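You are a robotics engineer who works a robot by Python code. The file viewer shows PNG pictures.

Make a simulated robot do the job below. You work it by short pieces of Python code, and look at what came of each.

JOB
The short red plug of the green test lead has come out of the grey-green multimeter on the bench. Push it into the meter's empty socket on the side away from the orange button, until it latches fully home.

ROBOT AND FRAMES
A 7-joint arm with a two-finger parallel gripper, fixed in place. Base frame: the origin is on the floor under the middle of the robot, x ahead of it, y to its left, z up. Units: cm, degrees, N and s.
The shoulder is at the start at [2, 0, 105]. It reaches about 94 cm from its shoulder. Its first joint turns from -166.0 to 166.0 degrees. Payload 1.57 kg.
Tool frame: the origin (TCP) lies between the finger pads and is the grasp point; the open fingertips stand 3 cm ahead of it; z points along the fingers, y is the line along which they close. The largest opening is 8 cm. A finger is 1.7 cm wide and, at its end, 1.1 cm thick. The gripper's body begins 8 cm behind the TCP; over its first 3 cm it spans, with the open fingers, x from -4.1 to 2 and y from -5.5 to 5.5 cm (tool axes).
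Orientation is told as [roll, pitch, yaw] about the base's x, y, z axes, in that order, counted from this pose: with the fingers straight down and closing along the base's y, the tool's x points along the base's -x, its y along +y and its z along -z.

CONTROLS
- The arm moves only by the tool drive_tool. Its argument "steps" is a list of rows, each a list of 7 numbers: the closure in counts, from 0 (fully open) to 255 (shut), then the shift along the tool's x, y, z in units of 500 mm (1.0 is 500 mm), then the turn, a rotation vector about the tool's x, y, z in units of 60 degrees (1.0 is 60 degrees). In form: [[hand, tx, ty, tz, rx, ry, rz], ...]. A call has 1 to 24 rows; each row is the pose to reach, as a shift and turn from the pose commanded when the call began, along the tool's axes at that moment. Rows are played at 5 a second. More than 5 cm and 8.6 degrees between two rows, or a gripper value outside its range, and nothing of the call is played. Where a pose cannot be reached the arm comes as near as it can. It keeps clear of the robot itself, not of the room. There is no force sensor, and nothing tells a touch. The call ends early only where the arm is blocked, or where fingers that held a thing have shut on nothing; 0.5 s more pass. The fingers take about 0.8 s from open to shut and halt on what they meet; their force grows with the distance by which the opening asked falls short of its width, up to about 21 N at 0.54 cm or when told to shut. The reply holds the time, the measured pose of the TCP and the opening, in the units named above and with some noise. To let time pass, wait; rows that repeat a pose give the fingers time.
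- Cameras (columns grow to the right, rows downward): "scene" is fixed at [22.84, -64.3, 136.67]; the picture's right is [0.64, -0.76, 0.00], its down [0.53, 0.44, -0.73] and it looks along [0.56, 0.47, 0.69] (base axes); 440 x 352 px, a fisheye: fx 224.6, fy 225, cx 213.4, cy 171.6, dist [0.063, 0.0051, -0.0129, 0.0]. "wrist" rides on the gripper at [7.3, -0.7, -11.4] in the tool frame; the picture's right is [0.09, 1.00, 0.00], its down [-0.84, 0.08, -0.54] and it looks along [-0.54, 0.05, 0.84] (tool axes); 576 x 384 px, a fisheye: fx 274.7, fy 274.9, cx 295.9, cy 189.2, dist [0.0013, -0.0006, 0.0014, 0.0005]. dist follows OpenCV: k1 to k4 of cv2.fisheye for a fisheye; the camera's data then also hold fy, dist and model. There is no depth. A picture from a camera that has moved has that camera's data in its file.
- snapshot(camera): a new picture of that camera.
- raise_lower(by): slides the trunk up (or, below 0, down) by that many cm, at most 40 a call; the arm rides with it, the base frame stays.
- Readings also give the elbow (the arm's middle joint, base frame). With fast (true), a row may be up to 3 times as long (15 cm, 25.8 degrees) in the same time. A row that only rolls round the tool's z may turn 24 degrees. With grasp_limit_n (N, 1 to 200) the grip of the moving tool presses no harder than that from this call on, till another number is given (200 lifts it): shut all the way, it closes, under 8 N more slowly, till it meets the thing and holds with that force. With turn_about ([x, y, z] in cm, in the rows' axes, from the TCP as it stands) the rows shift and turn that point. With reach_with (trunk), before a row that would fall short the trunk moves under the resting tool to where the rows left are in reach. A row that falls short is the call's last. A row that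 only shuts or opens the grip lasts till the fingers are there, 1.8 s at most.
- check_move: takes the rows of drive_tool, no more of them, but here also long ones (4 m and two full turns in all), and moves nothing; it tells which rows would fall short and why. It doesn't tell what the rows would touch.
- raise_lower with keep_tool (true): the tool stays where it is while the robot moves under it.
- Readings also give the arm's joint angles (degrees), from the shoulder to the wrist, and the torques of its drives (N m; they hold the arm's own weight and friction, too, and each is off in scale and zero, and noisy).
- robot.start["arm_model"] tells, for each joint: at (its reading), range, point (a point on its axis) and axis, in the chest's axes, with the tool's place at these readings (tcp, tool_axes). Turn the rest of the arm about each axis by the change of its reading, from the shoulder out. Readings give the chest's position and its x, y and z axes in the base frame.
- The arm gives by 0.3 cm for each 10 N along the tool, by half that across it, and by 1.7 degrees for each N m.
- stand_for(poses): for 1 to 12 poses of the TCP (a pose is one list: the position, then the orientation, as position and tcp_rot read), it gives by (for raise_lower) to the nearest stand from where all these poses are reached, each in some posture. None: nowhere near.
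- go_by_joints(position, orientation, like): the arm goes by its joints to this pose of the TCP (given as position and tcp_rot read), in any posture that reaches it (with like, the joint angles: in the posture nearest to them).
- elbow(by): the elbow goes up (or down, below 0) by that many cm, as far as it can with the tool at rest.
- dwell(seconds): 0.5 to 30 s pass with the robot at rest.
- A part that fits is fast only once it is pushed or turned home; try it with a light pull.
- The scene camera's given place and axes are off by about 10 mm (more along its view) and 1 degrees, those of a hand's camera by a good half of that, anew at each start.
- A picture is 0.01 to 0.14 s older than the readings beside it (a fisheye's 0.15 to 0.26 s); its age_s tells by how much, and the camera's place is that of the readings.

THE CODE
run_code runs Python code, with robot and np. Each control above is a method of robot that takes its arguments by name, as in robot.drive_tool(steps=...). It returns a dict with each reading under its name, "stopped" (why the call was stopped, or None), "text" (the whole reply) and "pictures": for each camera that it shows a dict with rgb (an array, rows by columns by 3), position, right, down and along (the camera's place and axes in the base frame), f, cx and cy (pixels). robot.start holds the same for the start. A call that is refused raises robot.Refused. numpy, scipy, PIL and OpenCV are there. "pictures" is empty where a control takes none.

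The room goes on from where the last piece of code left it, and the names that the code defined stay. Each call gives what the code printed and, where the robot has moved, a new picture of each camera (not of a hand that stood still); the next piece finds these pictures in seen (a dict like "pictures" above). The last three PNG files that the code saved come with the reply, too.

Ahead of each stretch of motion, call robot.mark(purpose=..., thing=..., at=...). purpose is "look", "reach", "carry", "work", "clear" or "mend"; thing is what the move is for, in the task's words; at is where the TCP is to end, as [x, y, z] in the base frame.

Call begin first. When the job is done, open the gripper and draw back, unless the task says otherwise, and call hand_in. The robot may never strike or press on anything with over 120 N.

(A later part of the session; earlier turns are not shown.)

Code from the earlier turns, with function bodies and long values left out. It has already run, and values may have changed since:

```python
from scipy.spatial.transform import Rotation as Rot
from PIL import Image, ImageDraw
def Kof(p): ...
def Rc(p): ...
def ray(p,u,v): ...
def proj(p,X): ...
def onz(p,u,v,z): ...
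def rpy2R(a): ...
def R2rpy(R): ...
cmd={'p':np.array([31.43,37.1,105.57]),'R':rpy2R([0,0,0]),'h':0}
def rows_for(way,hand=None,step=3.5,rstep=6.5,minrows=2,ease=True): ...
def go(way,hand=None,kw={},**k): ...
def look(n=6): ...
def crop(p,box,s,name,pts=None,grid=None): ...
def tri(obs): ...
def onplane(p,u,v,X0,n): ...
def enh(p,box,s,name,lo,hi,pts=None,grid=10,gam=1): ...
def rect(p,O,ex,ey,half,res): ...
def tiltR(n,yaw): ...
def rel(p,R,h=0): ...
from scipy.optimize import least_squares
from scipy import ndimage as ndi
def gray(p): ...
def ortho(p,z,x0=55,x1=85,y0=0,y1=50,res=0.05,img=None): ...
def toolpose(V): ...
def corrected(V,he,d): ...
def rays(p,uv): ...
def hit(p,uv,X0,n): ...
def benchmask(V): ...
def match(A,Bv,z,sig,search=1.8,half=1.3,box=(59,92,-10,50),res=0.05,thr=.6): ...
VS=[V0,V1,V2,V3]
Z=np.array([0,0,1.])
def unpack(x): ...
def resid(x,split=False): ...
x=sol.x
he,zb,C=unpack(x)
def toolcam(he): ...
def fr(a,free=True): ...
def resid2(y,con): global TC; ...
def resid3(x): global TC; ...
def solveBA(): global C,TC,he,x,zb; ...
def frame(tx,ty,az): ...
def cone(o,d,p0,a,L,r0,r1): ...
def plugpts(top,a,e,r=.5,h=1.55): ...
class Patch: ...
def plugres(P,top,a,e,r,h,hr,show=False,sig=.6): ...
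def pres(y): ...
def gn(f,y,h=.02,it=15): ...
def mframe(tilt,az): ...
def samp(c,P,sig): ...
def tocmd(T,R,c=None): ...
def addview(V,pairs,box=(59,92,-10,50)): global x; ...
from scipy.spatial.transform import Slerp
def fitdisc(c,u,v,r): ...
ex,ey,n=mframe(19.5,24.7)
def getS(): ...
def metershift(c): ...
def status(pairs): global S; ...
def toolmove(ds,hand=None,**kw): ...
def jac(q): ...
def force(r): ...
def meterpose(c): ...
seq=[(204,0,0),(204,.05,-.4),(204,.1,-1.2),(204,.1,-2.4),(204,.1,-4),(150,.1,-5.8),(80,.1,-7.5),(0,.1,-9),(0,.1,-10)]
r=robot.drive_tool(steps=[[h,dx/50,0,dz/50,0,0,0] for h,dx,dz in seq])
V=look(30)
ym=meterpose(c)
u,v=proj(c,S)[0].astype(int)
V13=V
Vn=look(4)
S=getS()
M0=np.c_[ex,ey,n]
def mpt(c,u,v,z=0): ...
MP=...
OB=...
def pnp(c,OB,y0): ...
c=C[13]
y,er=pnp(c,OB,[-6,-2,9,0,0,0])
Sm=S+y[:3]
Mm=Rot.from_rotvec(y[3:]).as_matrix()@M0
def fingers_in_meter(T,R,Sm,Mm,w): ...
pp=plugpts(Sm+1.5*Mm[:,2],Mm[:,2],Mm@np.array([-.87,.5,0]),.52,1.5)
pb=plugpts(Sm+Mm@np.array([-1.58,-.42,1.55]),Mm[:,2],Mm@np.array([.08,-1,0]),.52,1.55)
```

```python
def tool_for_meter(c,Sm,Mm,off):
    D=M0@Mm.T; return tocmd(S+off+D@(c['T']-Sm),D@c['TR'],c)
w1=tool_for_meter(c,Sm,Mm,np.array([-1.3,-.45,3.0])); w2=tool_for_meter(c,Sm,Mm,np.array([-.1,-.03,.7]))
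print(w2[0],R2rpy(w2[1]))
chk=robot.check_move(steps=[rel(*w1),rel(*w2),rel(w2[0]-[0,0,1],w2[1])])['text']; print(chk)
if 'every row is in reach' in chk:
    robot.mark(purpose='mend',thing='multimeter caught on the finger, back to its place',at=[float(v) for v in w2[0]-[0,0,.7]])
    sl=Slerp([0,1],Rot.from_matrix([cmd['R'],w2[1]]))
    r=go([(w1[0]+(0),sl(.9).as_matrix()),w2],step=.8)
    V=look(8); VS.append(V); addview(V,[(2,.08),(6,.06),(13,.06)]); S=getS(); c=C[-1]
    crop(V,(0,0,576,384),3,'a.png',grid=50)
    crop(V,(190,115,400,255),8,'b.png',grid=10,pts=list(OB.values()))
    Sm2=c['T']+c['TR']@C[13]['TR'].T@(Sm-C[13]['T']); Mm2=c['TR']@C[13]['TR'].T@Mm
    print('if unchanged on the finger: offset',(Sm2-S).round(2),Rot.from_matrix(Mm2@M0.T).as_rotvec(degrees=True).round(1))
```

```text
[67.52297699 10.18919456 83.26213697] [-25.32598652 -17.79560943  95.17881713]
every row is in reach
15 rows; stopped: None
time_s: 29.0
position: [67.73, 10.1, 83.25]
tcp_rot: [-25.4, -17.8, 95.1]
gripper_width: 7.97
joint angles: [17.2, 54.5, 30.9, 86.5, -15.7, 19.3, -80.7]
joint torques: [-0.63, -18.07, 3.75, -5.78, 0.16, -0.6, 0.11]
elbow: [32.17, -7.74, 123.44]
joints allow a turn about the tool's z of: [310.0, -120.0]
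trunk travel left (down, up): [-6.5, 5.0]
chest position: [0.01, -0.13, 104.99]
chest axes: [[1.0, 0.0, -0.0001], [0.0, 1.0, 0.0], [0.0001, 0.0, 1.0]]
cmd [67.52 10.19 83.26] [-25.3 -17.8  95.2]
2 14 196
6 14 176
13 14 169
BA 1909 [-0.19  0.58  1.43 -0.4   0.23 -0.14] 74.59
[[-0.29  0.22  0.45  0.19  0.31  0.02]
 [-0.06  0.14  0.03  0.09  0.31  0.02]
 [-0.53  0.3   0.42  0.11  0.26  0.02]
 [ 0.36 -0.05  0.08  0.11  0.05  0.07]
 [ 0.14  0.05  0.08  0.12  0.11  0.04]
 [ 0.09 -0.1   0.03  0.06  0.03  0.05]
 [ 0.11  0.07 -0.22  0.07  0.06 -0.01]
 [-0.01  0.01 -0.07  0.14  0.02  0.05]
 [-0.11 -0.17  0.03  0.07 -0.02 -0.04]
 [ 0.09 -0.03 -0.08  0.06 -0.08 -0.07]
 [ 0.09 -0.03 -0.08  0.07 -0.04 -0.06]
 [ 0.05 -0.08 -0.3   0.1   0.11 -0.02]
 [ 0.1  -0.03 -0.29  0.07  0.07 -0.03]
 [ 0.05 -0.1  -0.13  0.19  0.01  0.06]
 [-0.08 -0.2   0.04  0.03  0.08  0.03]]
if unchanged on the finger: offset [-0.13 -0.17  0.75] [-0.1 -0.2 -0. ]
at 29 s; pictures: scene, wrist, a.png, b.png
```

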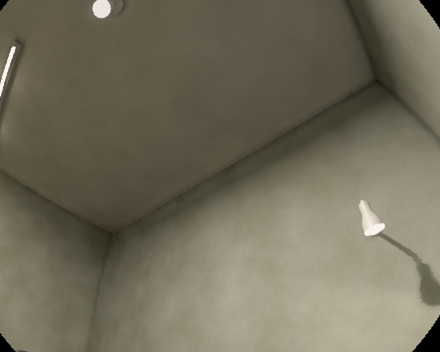

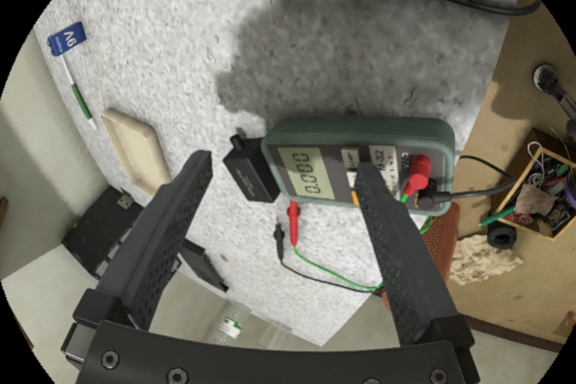

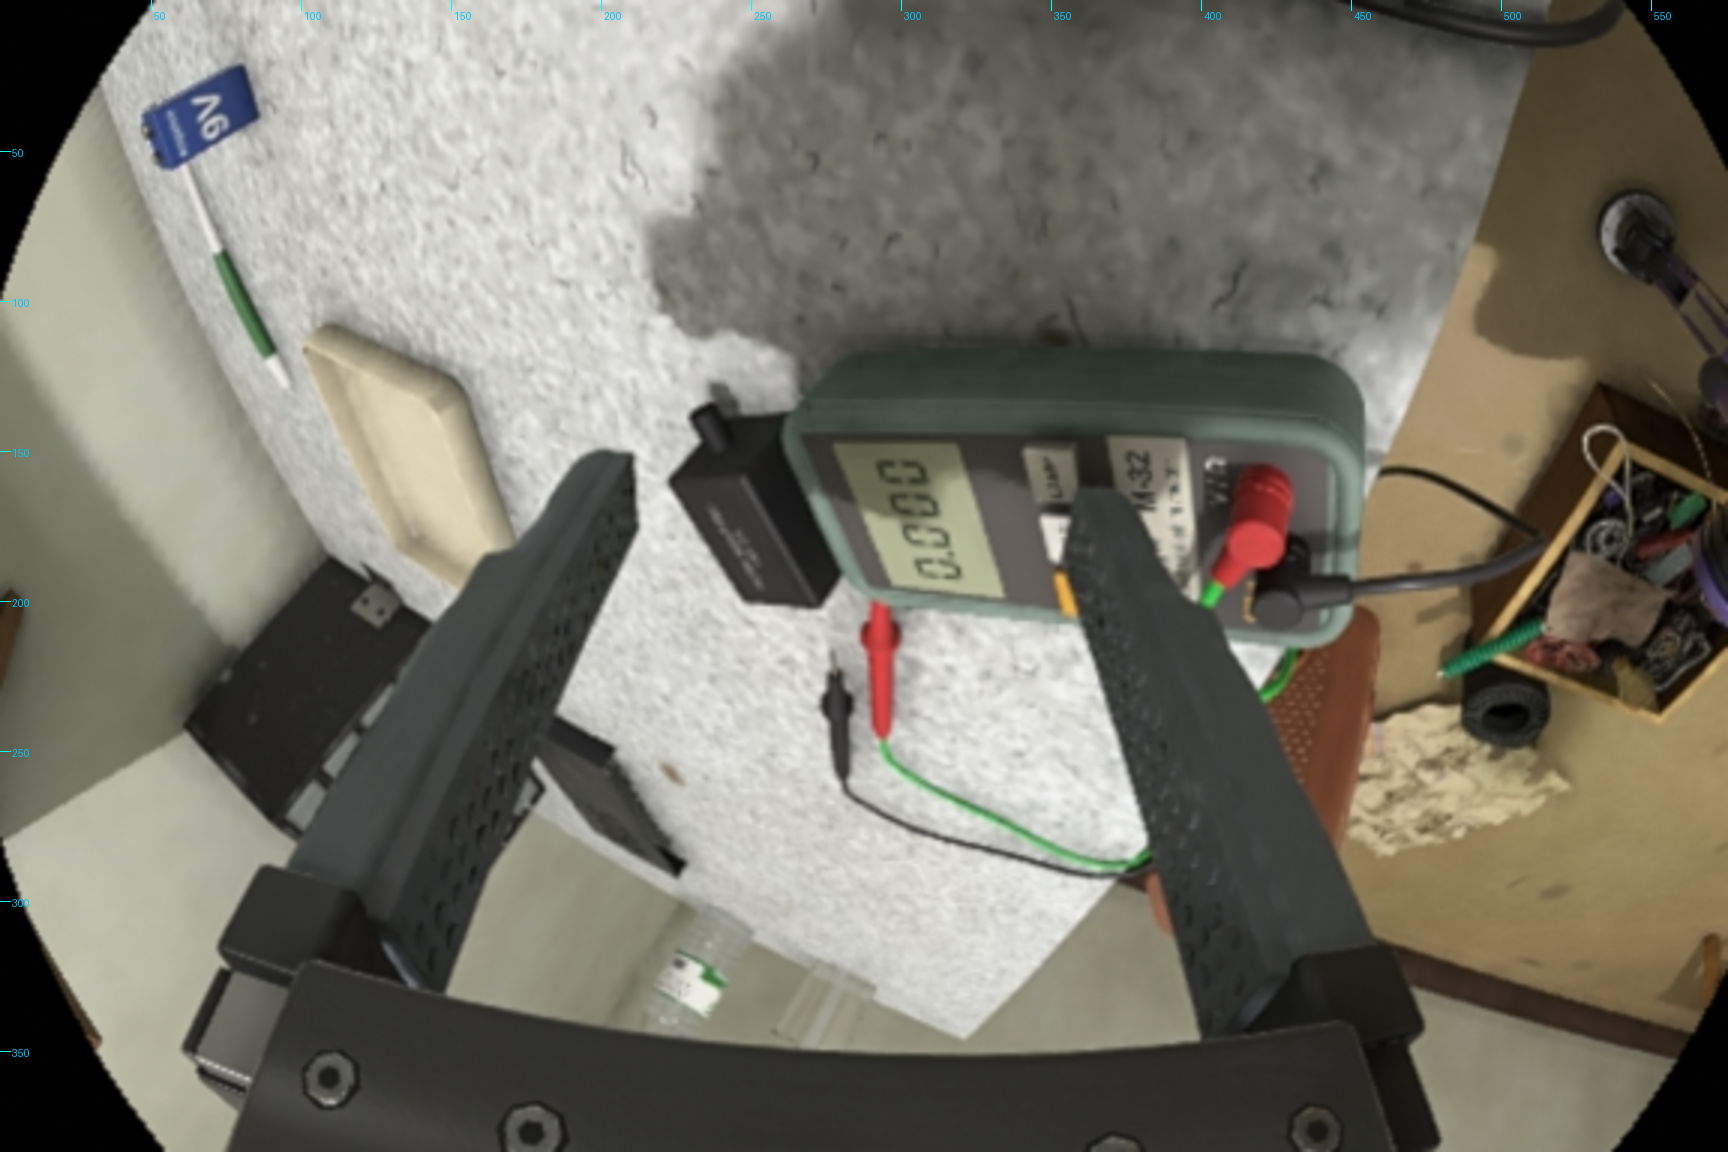

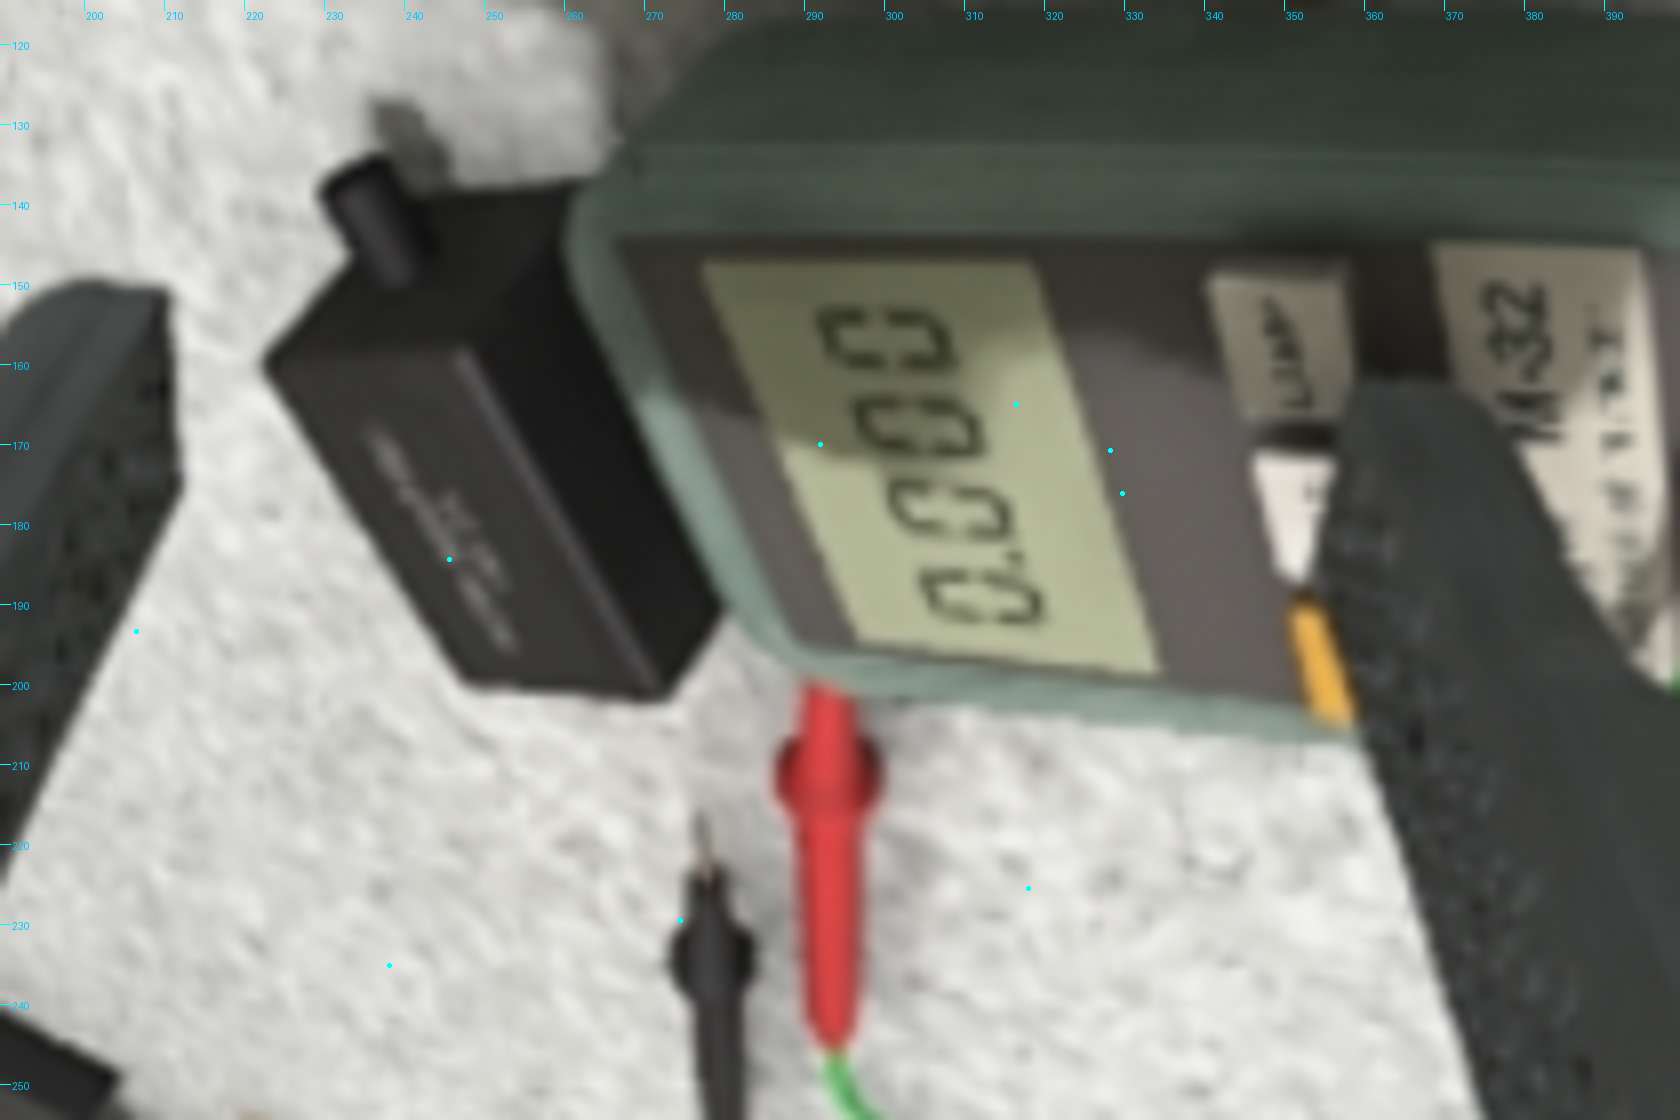

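```python
V=look(30); VS[-1]['rgbf']=V['rgbf']; VS[-1]['rgb']=V['rgb']; he,zb,C=unpack(x); c=C[14]
OB14={'lcd1':(334.8,198.8),'lcd2':(296.8,194.4),'lcd3':(276.8,147),'lcd4':(318.3,146.9),'lab1':(394.6,145.6),'lab4':(368.2,144.5)}
y14,er=pnp(c,OB14,[-4,-1,0,0,0,0]); Sm=S+y14[:3]; Mm=Rot.from_rotvec(y14[3:]).as_matrix()@M0
def report(Sm,Mm):
    ctr=np.array([-1.7,4.25,-1.3]); d=Sm+Mm@ctr-S-M0@ctr
    print('socket moved',(Sm-S).round(2),'centre moved',d.round(2),np.linalg.norm(d).round(2),'turn in meter axes',(M0.T@Rot.from_matrix(Mm@M0.T).as_rotvec(degrees=True)).round(1))
    print('az',np.degrees(np.arctan2(Mm[1,1],Mm[0,1])).round(1),'tilt',np.degrees(np.arcsin(Mm[2,1])).round(1),'roll',np.degrees(np.arcsin(Mm[2,0])).round(1))
print(er); report(Sm,Mm); fingers_in_meter(c['T'],c['TR'],Sm,Mm,8)
print('buttons',[mpt(C[6],*q,.33).round(2) for q in((215,152.5),(228.5,149),(235.5,165),(222,169.3),(224,172.5),(244,184.5))])
AD={'tNear':[(13,215.8,119.5),(14,247,158)],'tFar':[(13,195.7,125),(14,222.2,159.7)],'nose':[(13,206.7,108.3),(14,233.2,136.5)]}
for k,o in AD.items():
    X_,er=tri([(C[i],u,v) for i,u,v in o]); print(k,X_.round(2),er,'in old meter frame',(M0.T@(X_-S)).round(2),'above bench',round(X_[2]-zb,2))
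print('nose all',tri([(C[6],185.2,131.8),(C[10],173,141.5),(C[13],207,108.5),(C[14],233.2,136.5)]))
crop(V,(210,100,470,230),7,'a.png',grid=10)
pp=plugpts(Sm+1.55*Mm[:,2],Mm[:,2],Mm@np.array([-.87,.5,0]),.52,1.55); pb=plugpts(Sm+Mm@np.array([-1.62,-.42,1.55]),Mm[:,2],Mm@np.array([.08,-1,0]),.52,1.55)
enh(V,(385,135,465,220),14,'b.png',0,220,gam=.8,grid=5,pts=proj(c,np.vstack([pp,pb])))
Image.fromarray(np.clip(np.hstack([ortho(q,zb+.4,52,90,0,45) for q in (C[2],c)]),0,255).astype(np.uint8)).save('c.png')
```

```text
0.32018715369756023
socket moved [-3.99 -1.98 -0.49] centre moved [-3.99 -2.23 -2.  ] 4.99 turn in meter axes [-19.6  -0.6  -2.9]
az 21.8 tilt -0.1 roll 0.1
finger 1 [[0.73, 3.28, 1.27], [0.31, 2.37, 0.82], [-0.82, 3.74, 1.79], [-1.24, 2.83, 1.34]]
finger -1 [[3.81, 9.89, 4.55], [4.23, 10.8, 5.01], [2.26, 10.35, 5.08], [2.68, 11.26, 5.53]]
buttons [array([0.74, 4.67, 0.33]), array([0.71, 3.66, 0.33]), array([-0.56,  3.62,  0.33]), array([-0.61,  4.68,  0.33]), array([-0.89,  4.63,  0.33]), array([-2.2 ,  3.57,  0.33])]
tNear [73.36 14.59 77.73] [array([0., 0.]), array([-0.1, -0. ])] in old meter frame [ 0.51  7.46 -2.77] above bench 3.14
tFar [76.19 16.27 77.47] [array([-0.2, -0.1]), array([0.3, 0.1])] in old meter frame [ 0.17 10.47 -4.11] above bench 2.88
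nose [75.78 14.67 76.01] [array([-0.4, -0.2]), array([0.6, 0.2])] in old meter frame [ 1.45  8.99 -5.13] above bench 1.42
nose all (array([75.78665043, 14.68848802, 75.92297753]), [array([-0.4,  0.4]), array([-0.3,  0.5]), array([-0.3, -0.5]), array([ 1.2, -0.3])])
at 29 s; pictures: a.png, b.png, c.png
```

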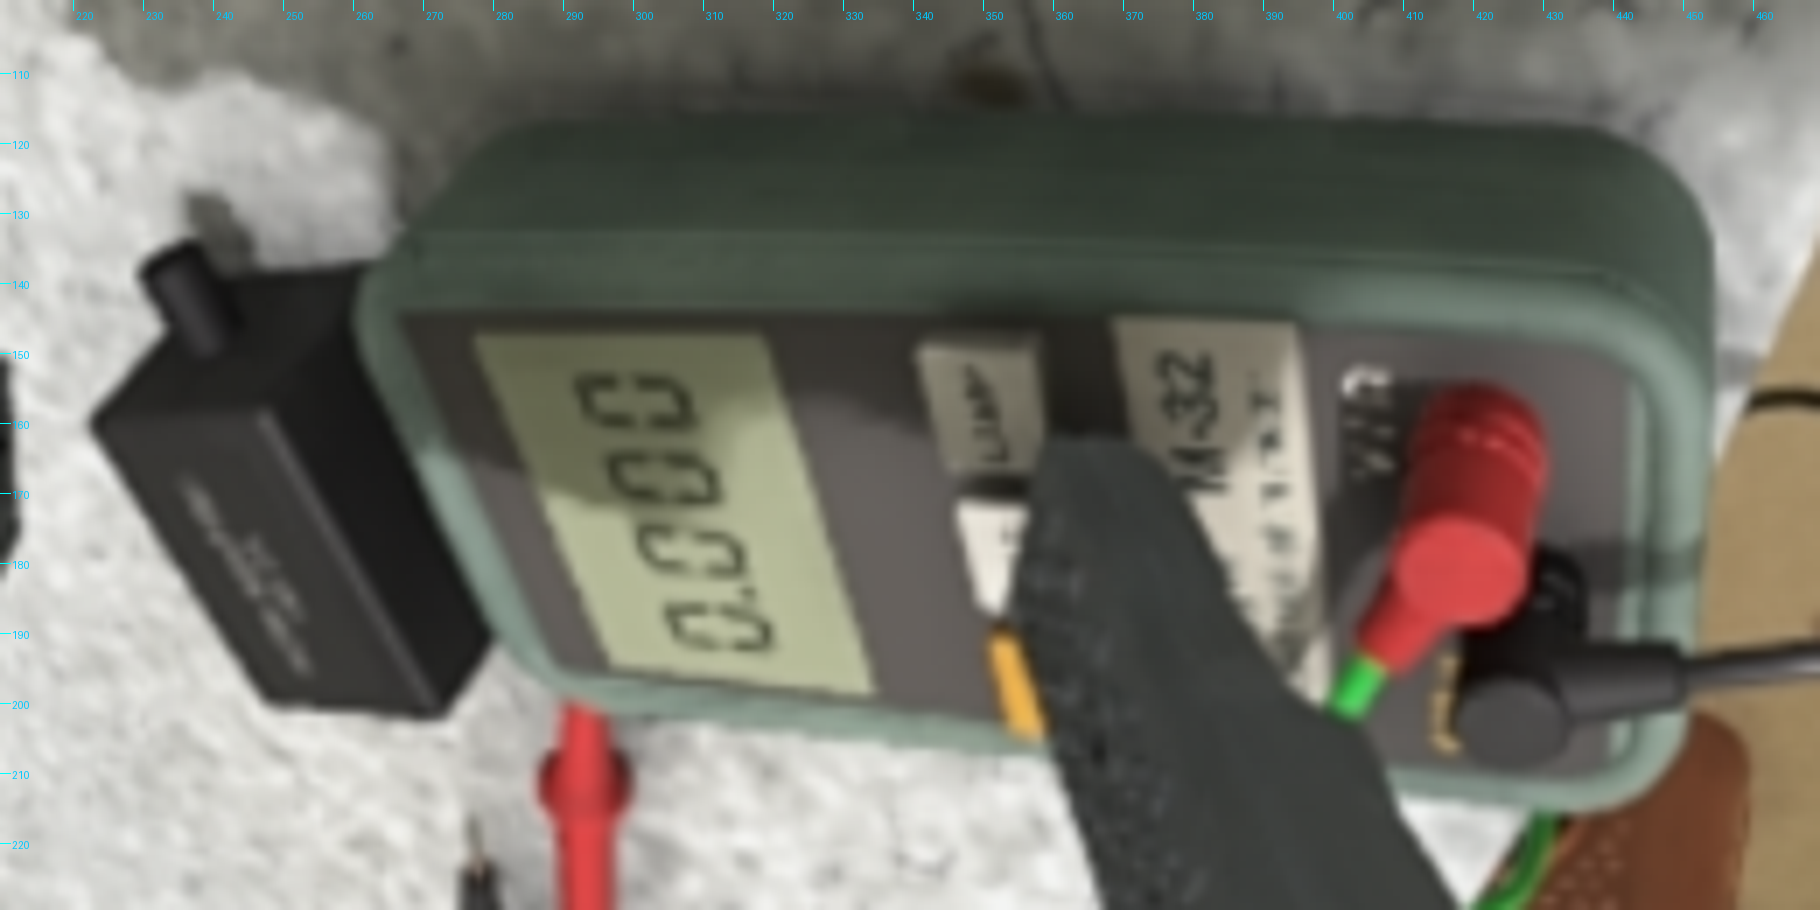

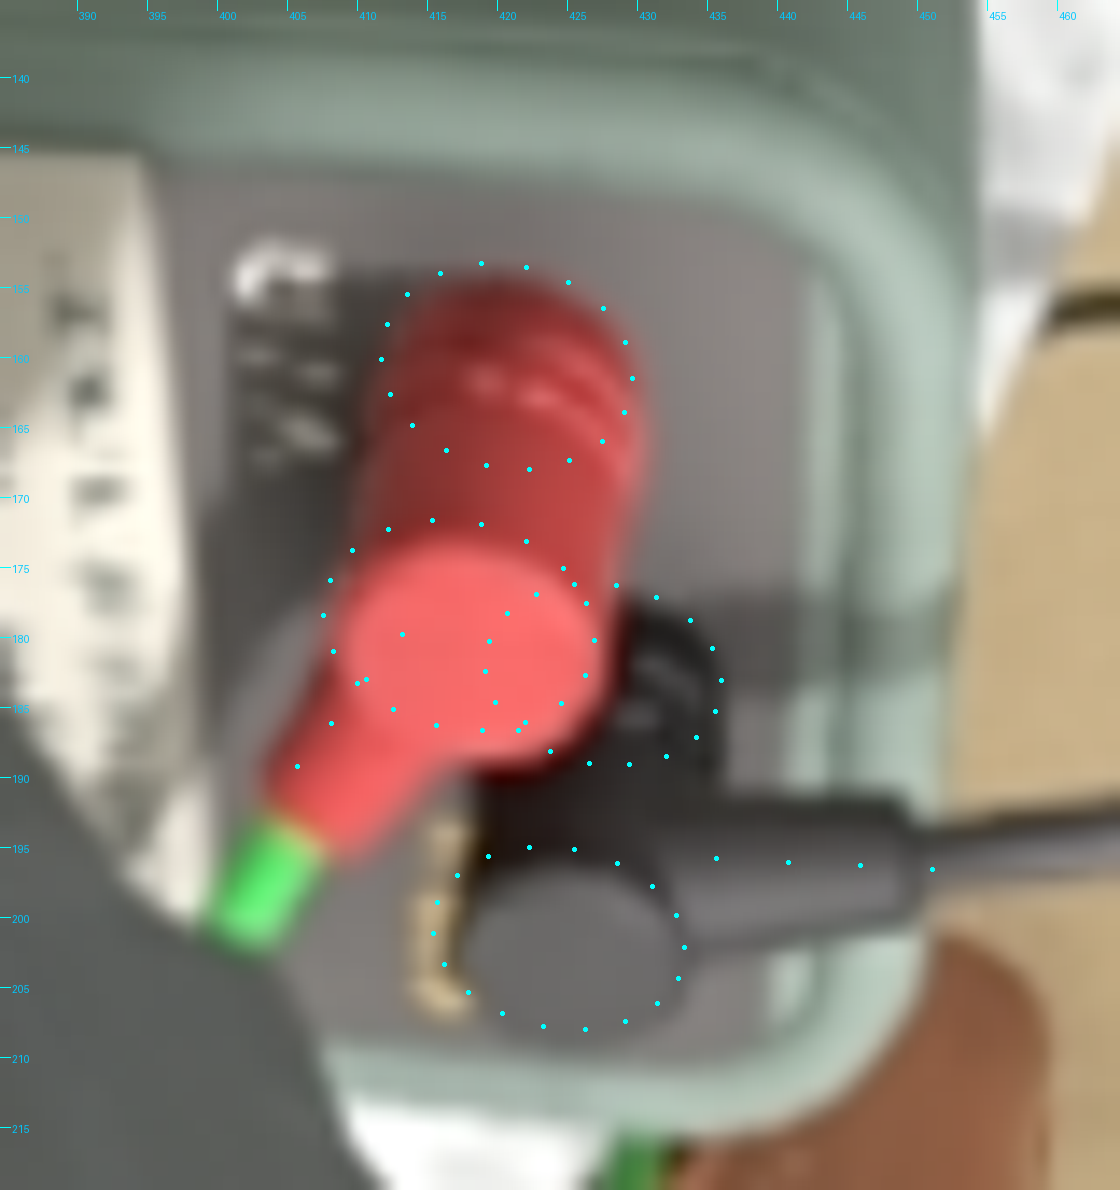

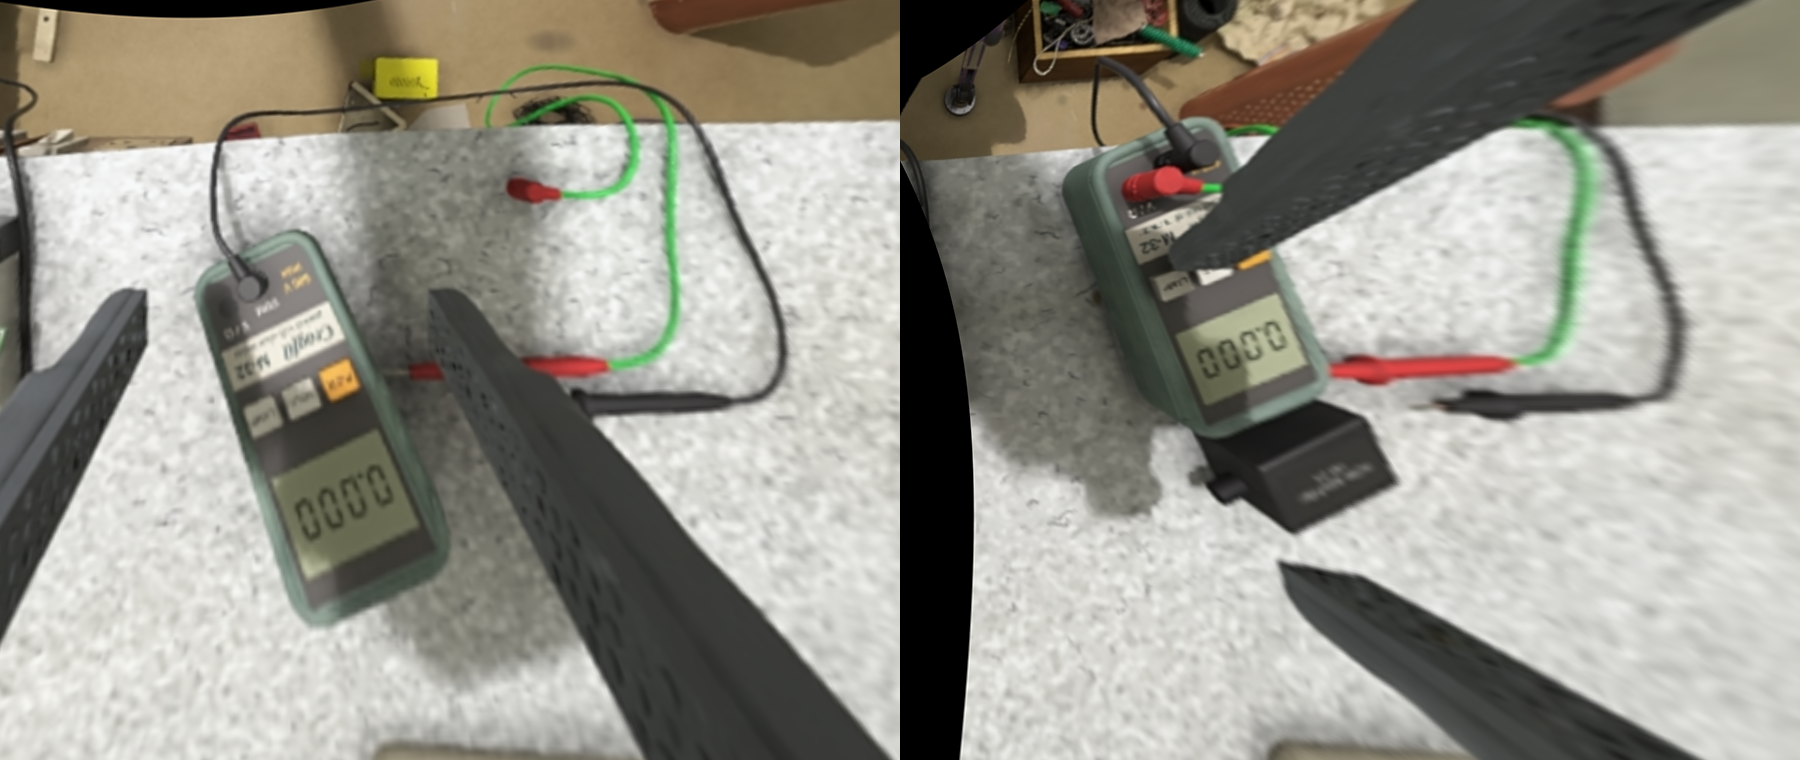

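```python
def gripR(M): return np.c_[-M[:,1],-M[:,0],-M[:,2]]
Mf=np.array(mframe(0,21.8)).T
Rm=gripR(Mf); print(R2rpy(Rm),np.linalg.det(Rm))
GP=np.array([-1.7,5.3,1.3])
p,R=tocmd(Sm+Mf@(GP+[0,0,4.3]),Rm,c)
pf,Rf=tocmd(S+M0@GP,gripR(M0),c); print(p,pf,R2rpy(Rf))
sl=Slerp([0,1],Rot.from_matrix([cmd['R'],R]))
way=[(cmd['p']+[-.1,0,2.2],sl(.03).as_matrix()),((cmd['p']+p)/2+[0,0,2.3],sl(.5).as_matrix()),(p,R)]
rows=rows_for(way,step=1.2,rstep=7.5)
for q in rows:
    Rr=cmd['R']@Rot.from_rotvec(np.array(q[4:])*60,degrees=True).as_matrix(); T=cmd['p']+cmd['R']@np.array(q[1:4])*50+c['T']-c['cmd']['p']
    print(round(min((T+Rr@np.array([xx,yy,3]))[2]-Sm[2] for xx in(-.85,.85) for yy in(-5.1,5.1)),1),end=' ')
chk=robot.check_move(steps=[rel(*w) for w in way]+[rel(p-[0,0,4.3],R),rel(pf+[-2,-1,2],Rf),rel(pf,Rf)])['text']; print(chk)
if 'every row is in reach' in chk:
    robot.mark(purpose='mend',thing='multimeter, to grip it by its sides and put it back',at=[float(v) for v in p-[0,0,4.3]])
    r=go(way,step=1.2,rstep=7.5)
    V=look(20); VS.append(V); addview(V,[(2,.06),(3,.06),(6,.06),(13,.08)]); S=getS(); c=C[-1]
    crop(V,(0,0,576,384),3,'a.png',grid=50)
    crop(V,(200,40,370,270),6,'b.png',grid=10,pts=proj(c,Sm+np.array(list(MP.values()))@Mm.T))
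    print(dict(zip(MP,proj(c,Sm+np.array(list(MP.values()))@Mm.T).round(1).tolist())))
```

```text
[ 0.   0.  21.8] 1.0
[66.1389654  13.52509172 83.11711818] [69.26967076 15.40668068 81.00633201] [  0.13152463 -19.36625854  24.73781105]
1.6 2.5 3.1 3.2 3.4 3.6 3.8 4.0 4.2 4.1 3.9 3.5 3.2 2.9 2.6 every row is in reach
15 rows; stopped: None
time_s: 32.6
position: [66.17, 13.66, 83.15]
tcp_rot: [0.0, 0.3, 21.7]
gripper_width: 7.97
joint angles: [-11.4, 61.1, 1.2, 57.6, -1.1, 61.6, -9.1]
joint torques: [-0.38, -19.61, 0.31, -7.53, 0.16, 0.15, 0.08]
elbow: [34.54, 6.4, 119.32]
joints allow a turn about the tool's z of: [200.0, -180.0]
trunk travel left (down, up): [-6.5, 5.0]
chest position: [0.01, -0.13, 104.99]
chest axes: [[1.0, 0.0, 0.0], [0.0, 1.0, 0.0], [0.0, 0.0, 1.0]]
cmd [66.14 13.53 83.12] [ 0.1  0.1 21.9]
2 15 140
3 15 113
6 15 117
13 15 144
BA 2147 [-0.2   0.58  1.42 -0.41  0.26 -0.16] 74.6
[[-0.26  0.23  0.42  0.16  0.28 -0.03]
 [-0.06  0.15  0.03  0.06  0.28 -0.03]
 [-0.54  0.3   0.43  0.08  0.24 -0.02]
 [ 0.35 -0.06  0.09  0.12  0.07  0.03]
 [ 0.13  0.04  0.09  0.14  0.12 -0.  ]
 [ 0.08 -0.11  0.04  0.07  0.04  0.01]
 [ 0.1   0.07 -0.21  0.09  0.08 -0.03]
 [-0.02  0.   -0.06  0.16  0.03  0.03]
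 [-0.12 -0.18  0.04  0.1   0.   -0.06]
 [ 0.08 -0.04 -0.08  0.09 -0.06 -0.09]
 [ 0.08 -0.04 -0.08  0.09 -0.02 -0.08]
 [ 0.04 -0.08 -0.29  0.13  0.12 -0.04]
 [ 0.09 -0.03 -0.28  0.09  0.09 -0.05]
 [ 0.05 -0.1  -0.11  0.2   0.04  0.04]
 [-0.09 -0.21  0.05  0.06  0.09  0.02]
 [ 0.08  0.07 -0.06  0.09  0.07  0.51]]
{'lcd1': [314.3, 163.4], 'lcd2': [309.1, 204.6], 'lcd3': [243.5, 199.7], 'lcd4': [243.1, 158.5], 'lab1': [239.8, 84.3], 'lab4': [238.9, 109.2], 'lab3': [324.4, 115.1], 'ohm': [250.2, 75.5], 'slash': [257.1, 76.0]}
at 33 s; pictures: scene, wrist, a.png, b.png
```

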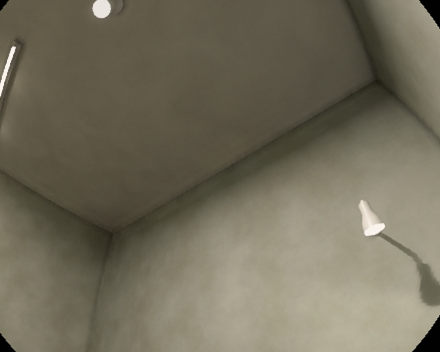

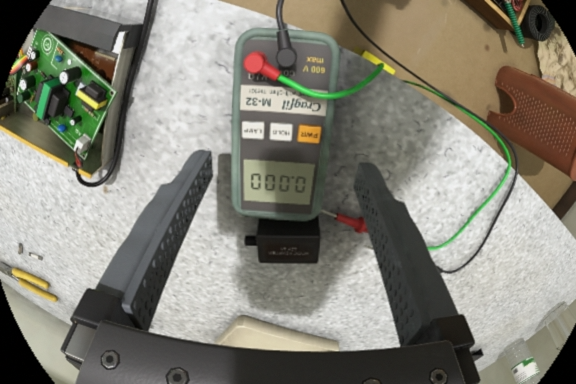

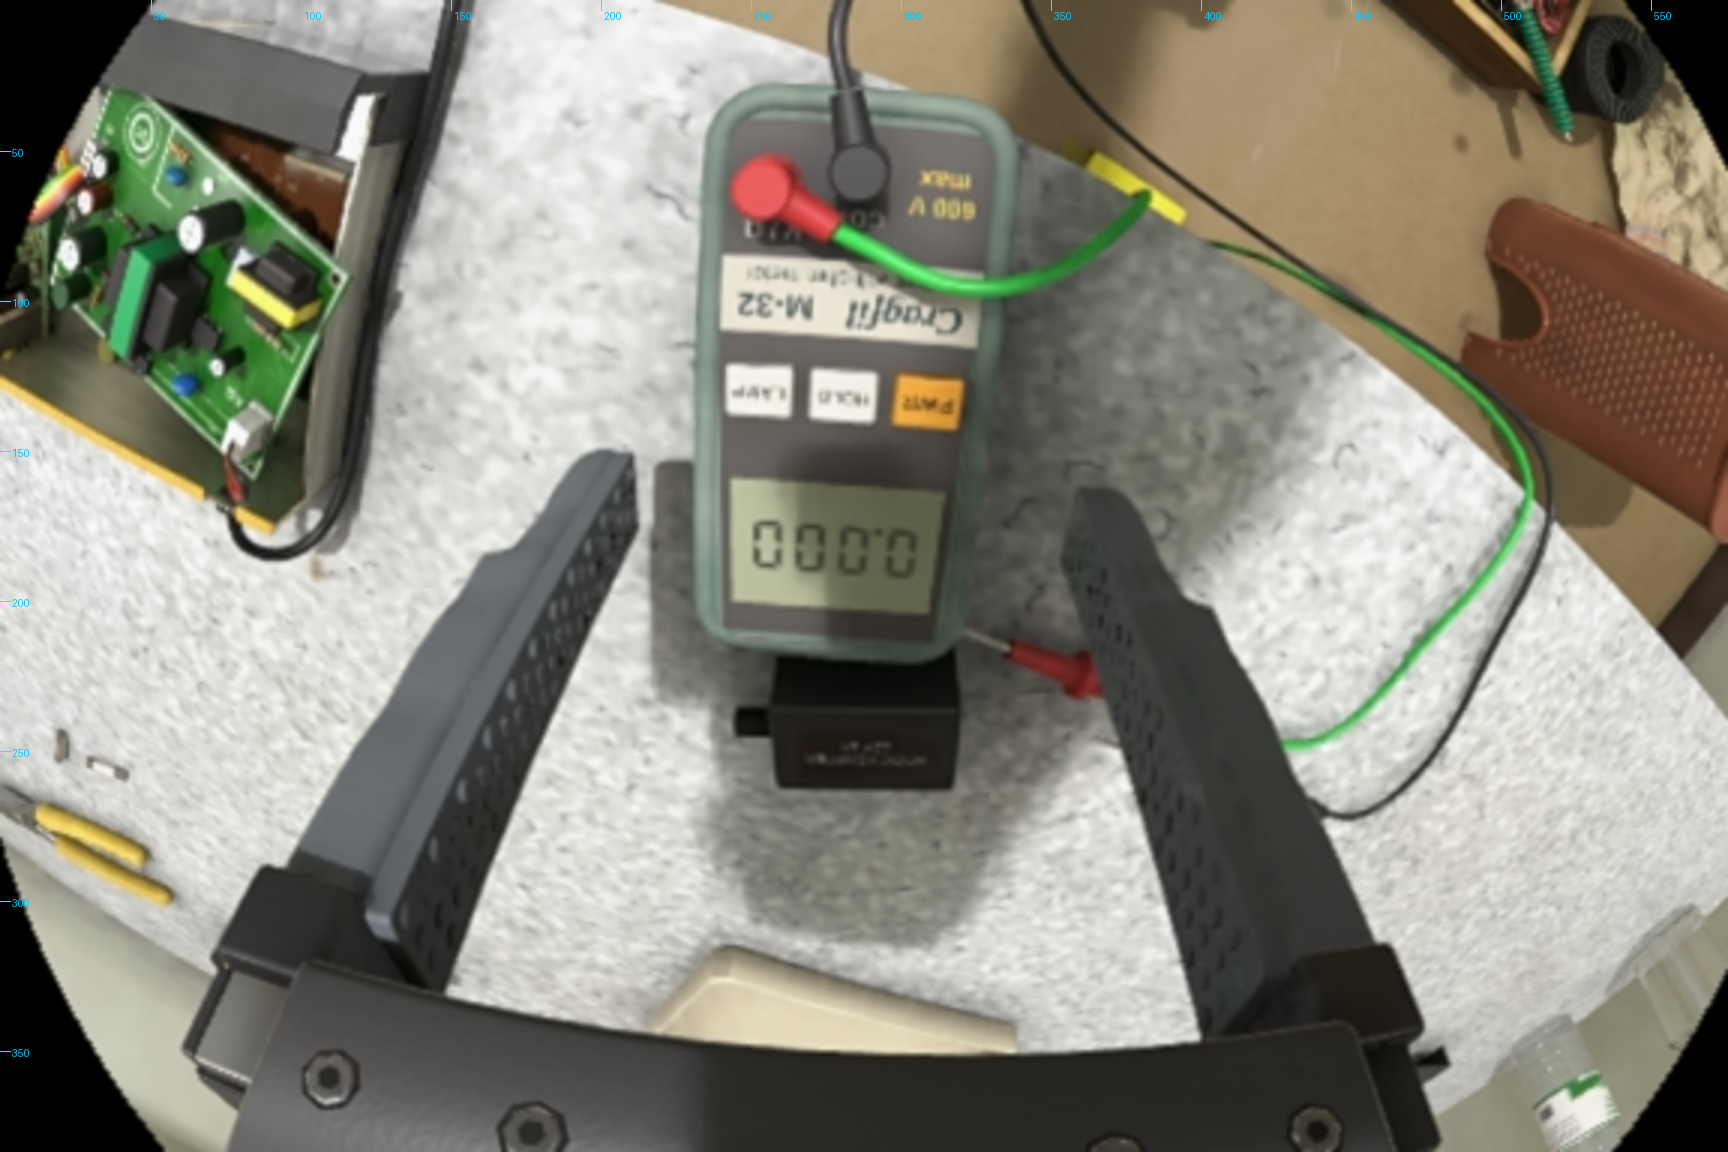

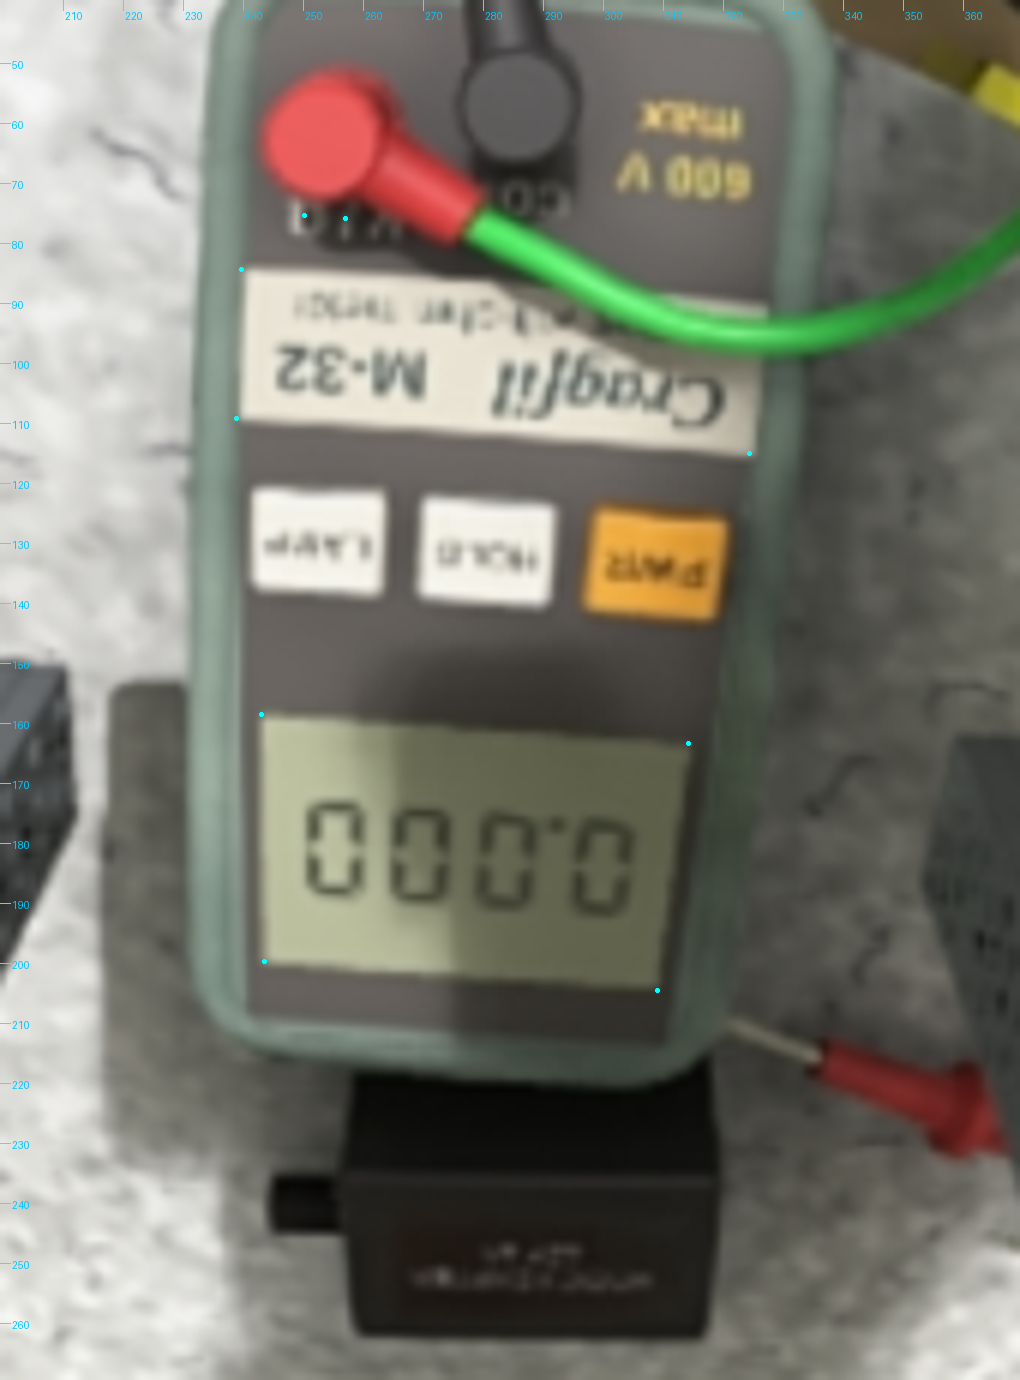

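```python
OB15={'lcd1':(314.4,163.5),'lcd2':(309.2,204.5),'lcd3':(243.3,199.8),'lcd4':(243.1,158.6),'lab1':(240.1,84.3),'lab4':(239.2,109.3)}
y15,er=pnp(c,OB15,y14); Sm=S+y15[:3]; Mm=Rot.from_rotvec(y15[3:]).as_matrix()@M0; report(Sm,Mm)
E=[Mm.T@(onplane(c,u,v,Sm-.1*Z,Z)-Sm) for u,v in((231,150),(328.5,155),(280,218.7),(300,29.5))]; print(np.round(E,2))
GP=np.array([(E[0][0]+E[1][0])/2,4.5,1.15]); Mf=np.array(mframe(0,np.degrees(np.arctan2(Mm[1,1],Mm[0,1])))).T
p,R=tocmd(Sm+Mf@GP,gripR(Mf),c); print(GP,p,'tips above bench',Sm[2]+GP[2]-3-zb)
assert E[0][0]-E[1][0]<6.9
rows=rows_for([(p,R)],step=1.0); rows.append([255.]+rows[-1][1:])
r=robot.drive_tool(steps=rows); cmd.update(p=p,R=R,h=255); print(r['stopped'],r['text'])
V=look(12); VS.append(V); addview(V,[(2,.06),(15,.05)]); S=getS(); c=C[-1]
crop(V,(0,0,576,384),3,'a.png',grid=50)
PRED=dict(zip(MP,proj(c,Sm+np.array(list(MP.values()))@Mm.T).round(1).tolist())); print(PRED)
crop(V,(200,90,370,270),7,'b.png',grid=10,pts=list(PRED.values()))
```

```text
socket moved [-4.   -1.94 -0.45] centre moved [-3.99 -2.22 -1.98] 4.98 turn in meter axes [-19.8  -1.2  -3. ]
az 21.5 tilt -0.3 roll 0.7
[[ 1.43  5.78 -0.09]
 [-4.83  5.54 -0.02]
 [-2.13 11.   -0.02]
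 [-2.16 -1.97 -0.08]]
[-1.70118947  4.5         1.15      ] [65.4358026  12.91723801 78.68591949] tips above bench 0.9626644815205481
None time_s: 35.1
position: [65.45, 12.97, 78.79]
tcp_rot: [-0.2, -0.3, 21.2]
gripper_width: 6.25
joint angles: [-11.0, 63.2, 1.0, 61.3, -1.2, 55.2, -9.0]
joint torques: [-0.45, -19.84, -0.35, -7.2, 0.1, 0.21, 0.01]
elbow: [34.98, 6.3, 118.22]
joints allow a turn about the tool's z of: [200.0, -180.0]
trunk travel left (down, up): [-6.5, 5.0]
chest position: [0.01, -0.13, 104.99]
chest axes: [[1.0, 0.0, 0.0], [0.0, 1.0, 0.0], [0.0, 0.0, 1.0]]
2 16 131
15 16 196
BA 2360 [-0.2   0.58  1.42 -0.41  0.27 -0.16] 74.6
[[-0.27  0.23  0.41  0.16  0.27 -0.03]
 [-0.07  0.15  0.03  0.06  0.27 -0.03]
 [-0.55  0.29  0.43  0.07  0.23 -0.02]
 [ 0.34 -0.06  0.09  0.12  0.07  0.03]
 [ 0.13  0.03  0.09  0.13  0.12 -0.  ]
 [ 0.08 -0.12  0.04  0.07  0.04  0.01]
 [ 0.1   0.06 -0.2   0.08  0.08 -0.03]
 [-0.03 -0.   -0.05  0.16  0.03  0.03]
 [-0.13 -0.19  0.04  0.09  0.   -0.06]
 [ 0.07 -0.04 -0.07  0.08 -0.06 -0.09]
 [ 0.07 -0.04 -0.07  0.09 -0.02 -0.08]
 [ 0.03 -0.09 -0.28  0.12  0.12 -0.04]
 [ 0.08 -0.04 -0.28  0.09  0.09 -0.05]
 [ 0.04 -0.11 -0.11  0.19  0.04  0.04]
 [-0.09 -0.21  0.05  0.05  0.09  0.02]
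 [ 0.07  0.07 -0.06  0.09  0.07  0.5 ]
 [ 0.11  0.07 -0.05  0.02  0.02 -0.02]]
{'lcd1': [325.2, 215.7], 'lcd2': [318.1, 257.6], 'lcd3': [240.9, 253.6], 'lcd4': [237.8, 211.3], 'lab1': [228.6, 123.5], 'lab4': [229.2, 154.5], 'lab3': [339.1, 160.4], 'ohm': [241.8, 111.9], 'slash': [250.9, 112.5]}
at 35 s; pictures: scene, wrist, a.png, b.png
```

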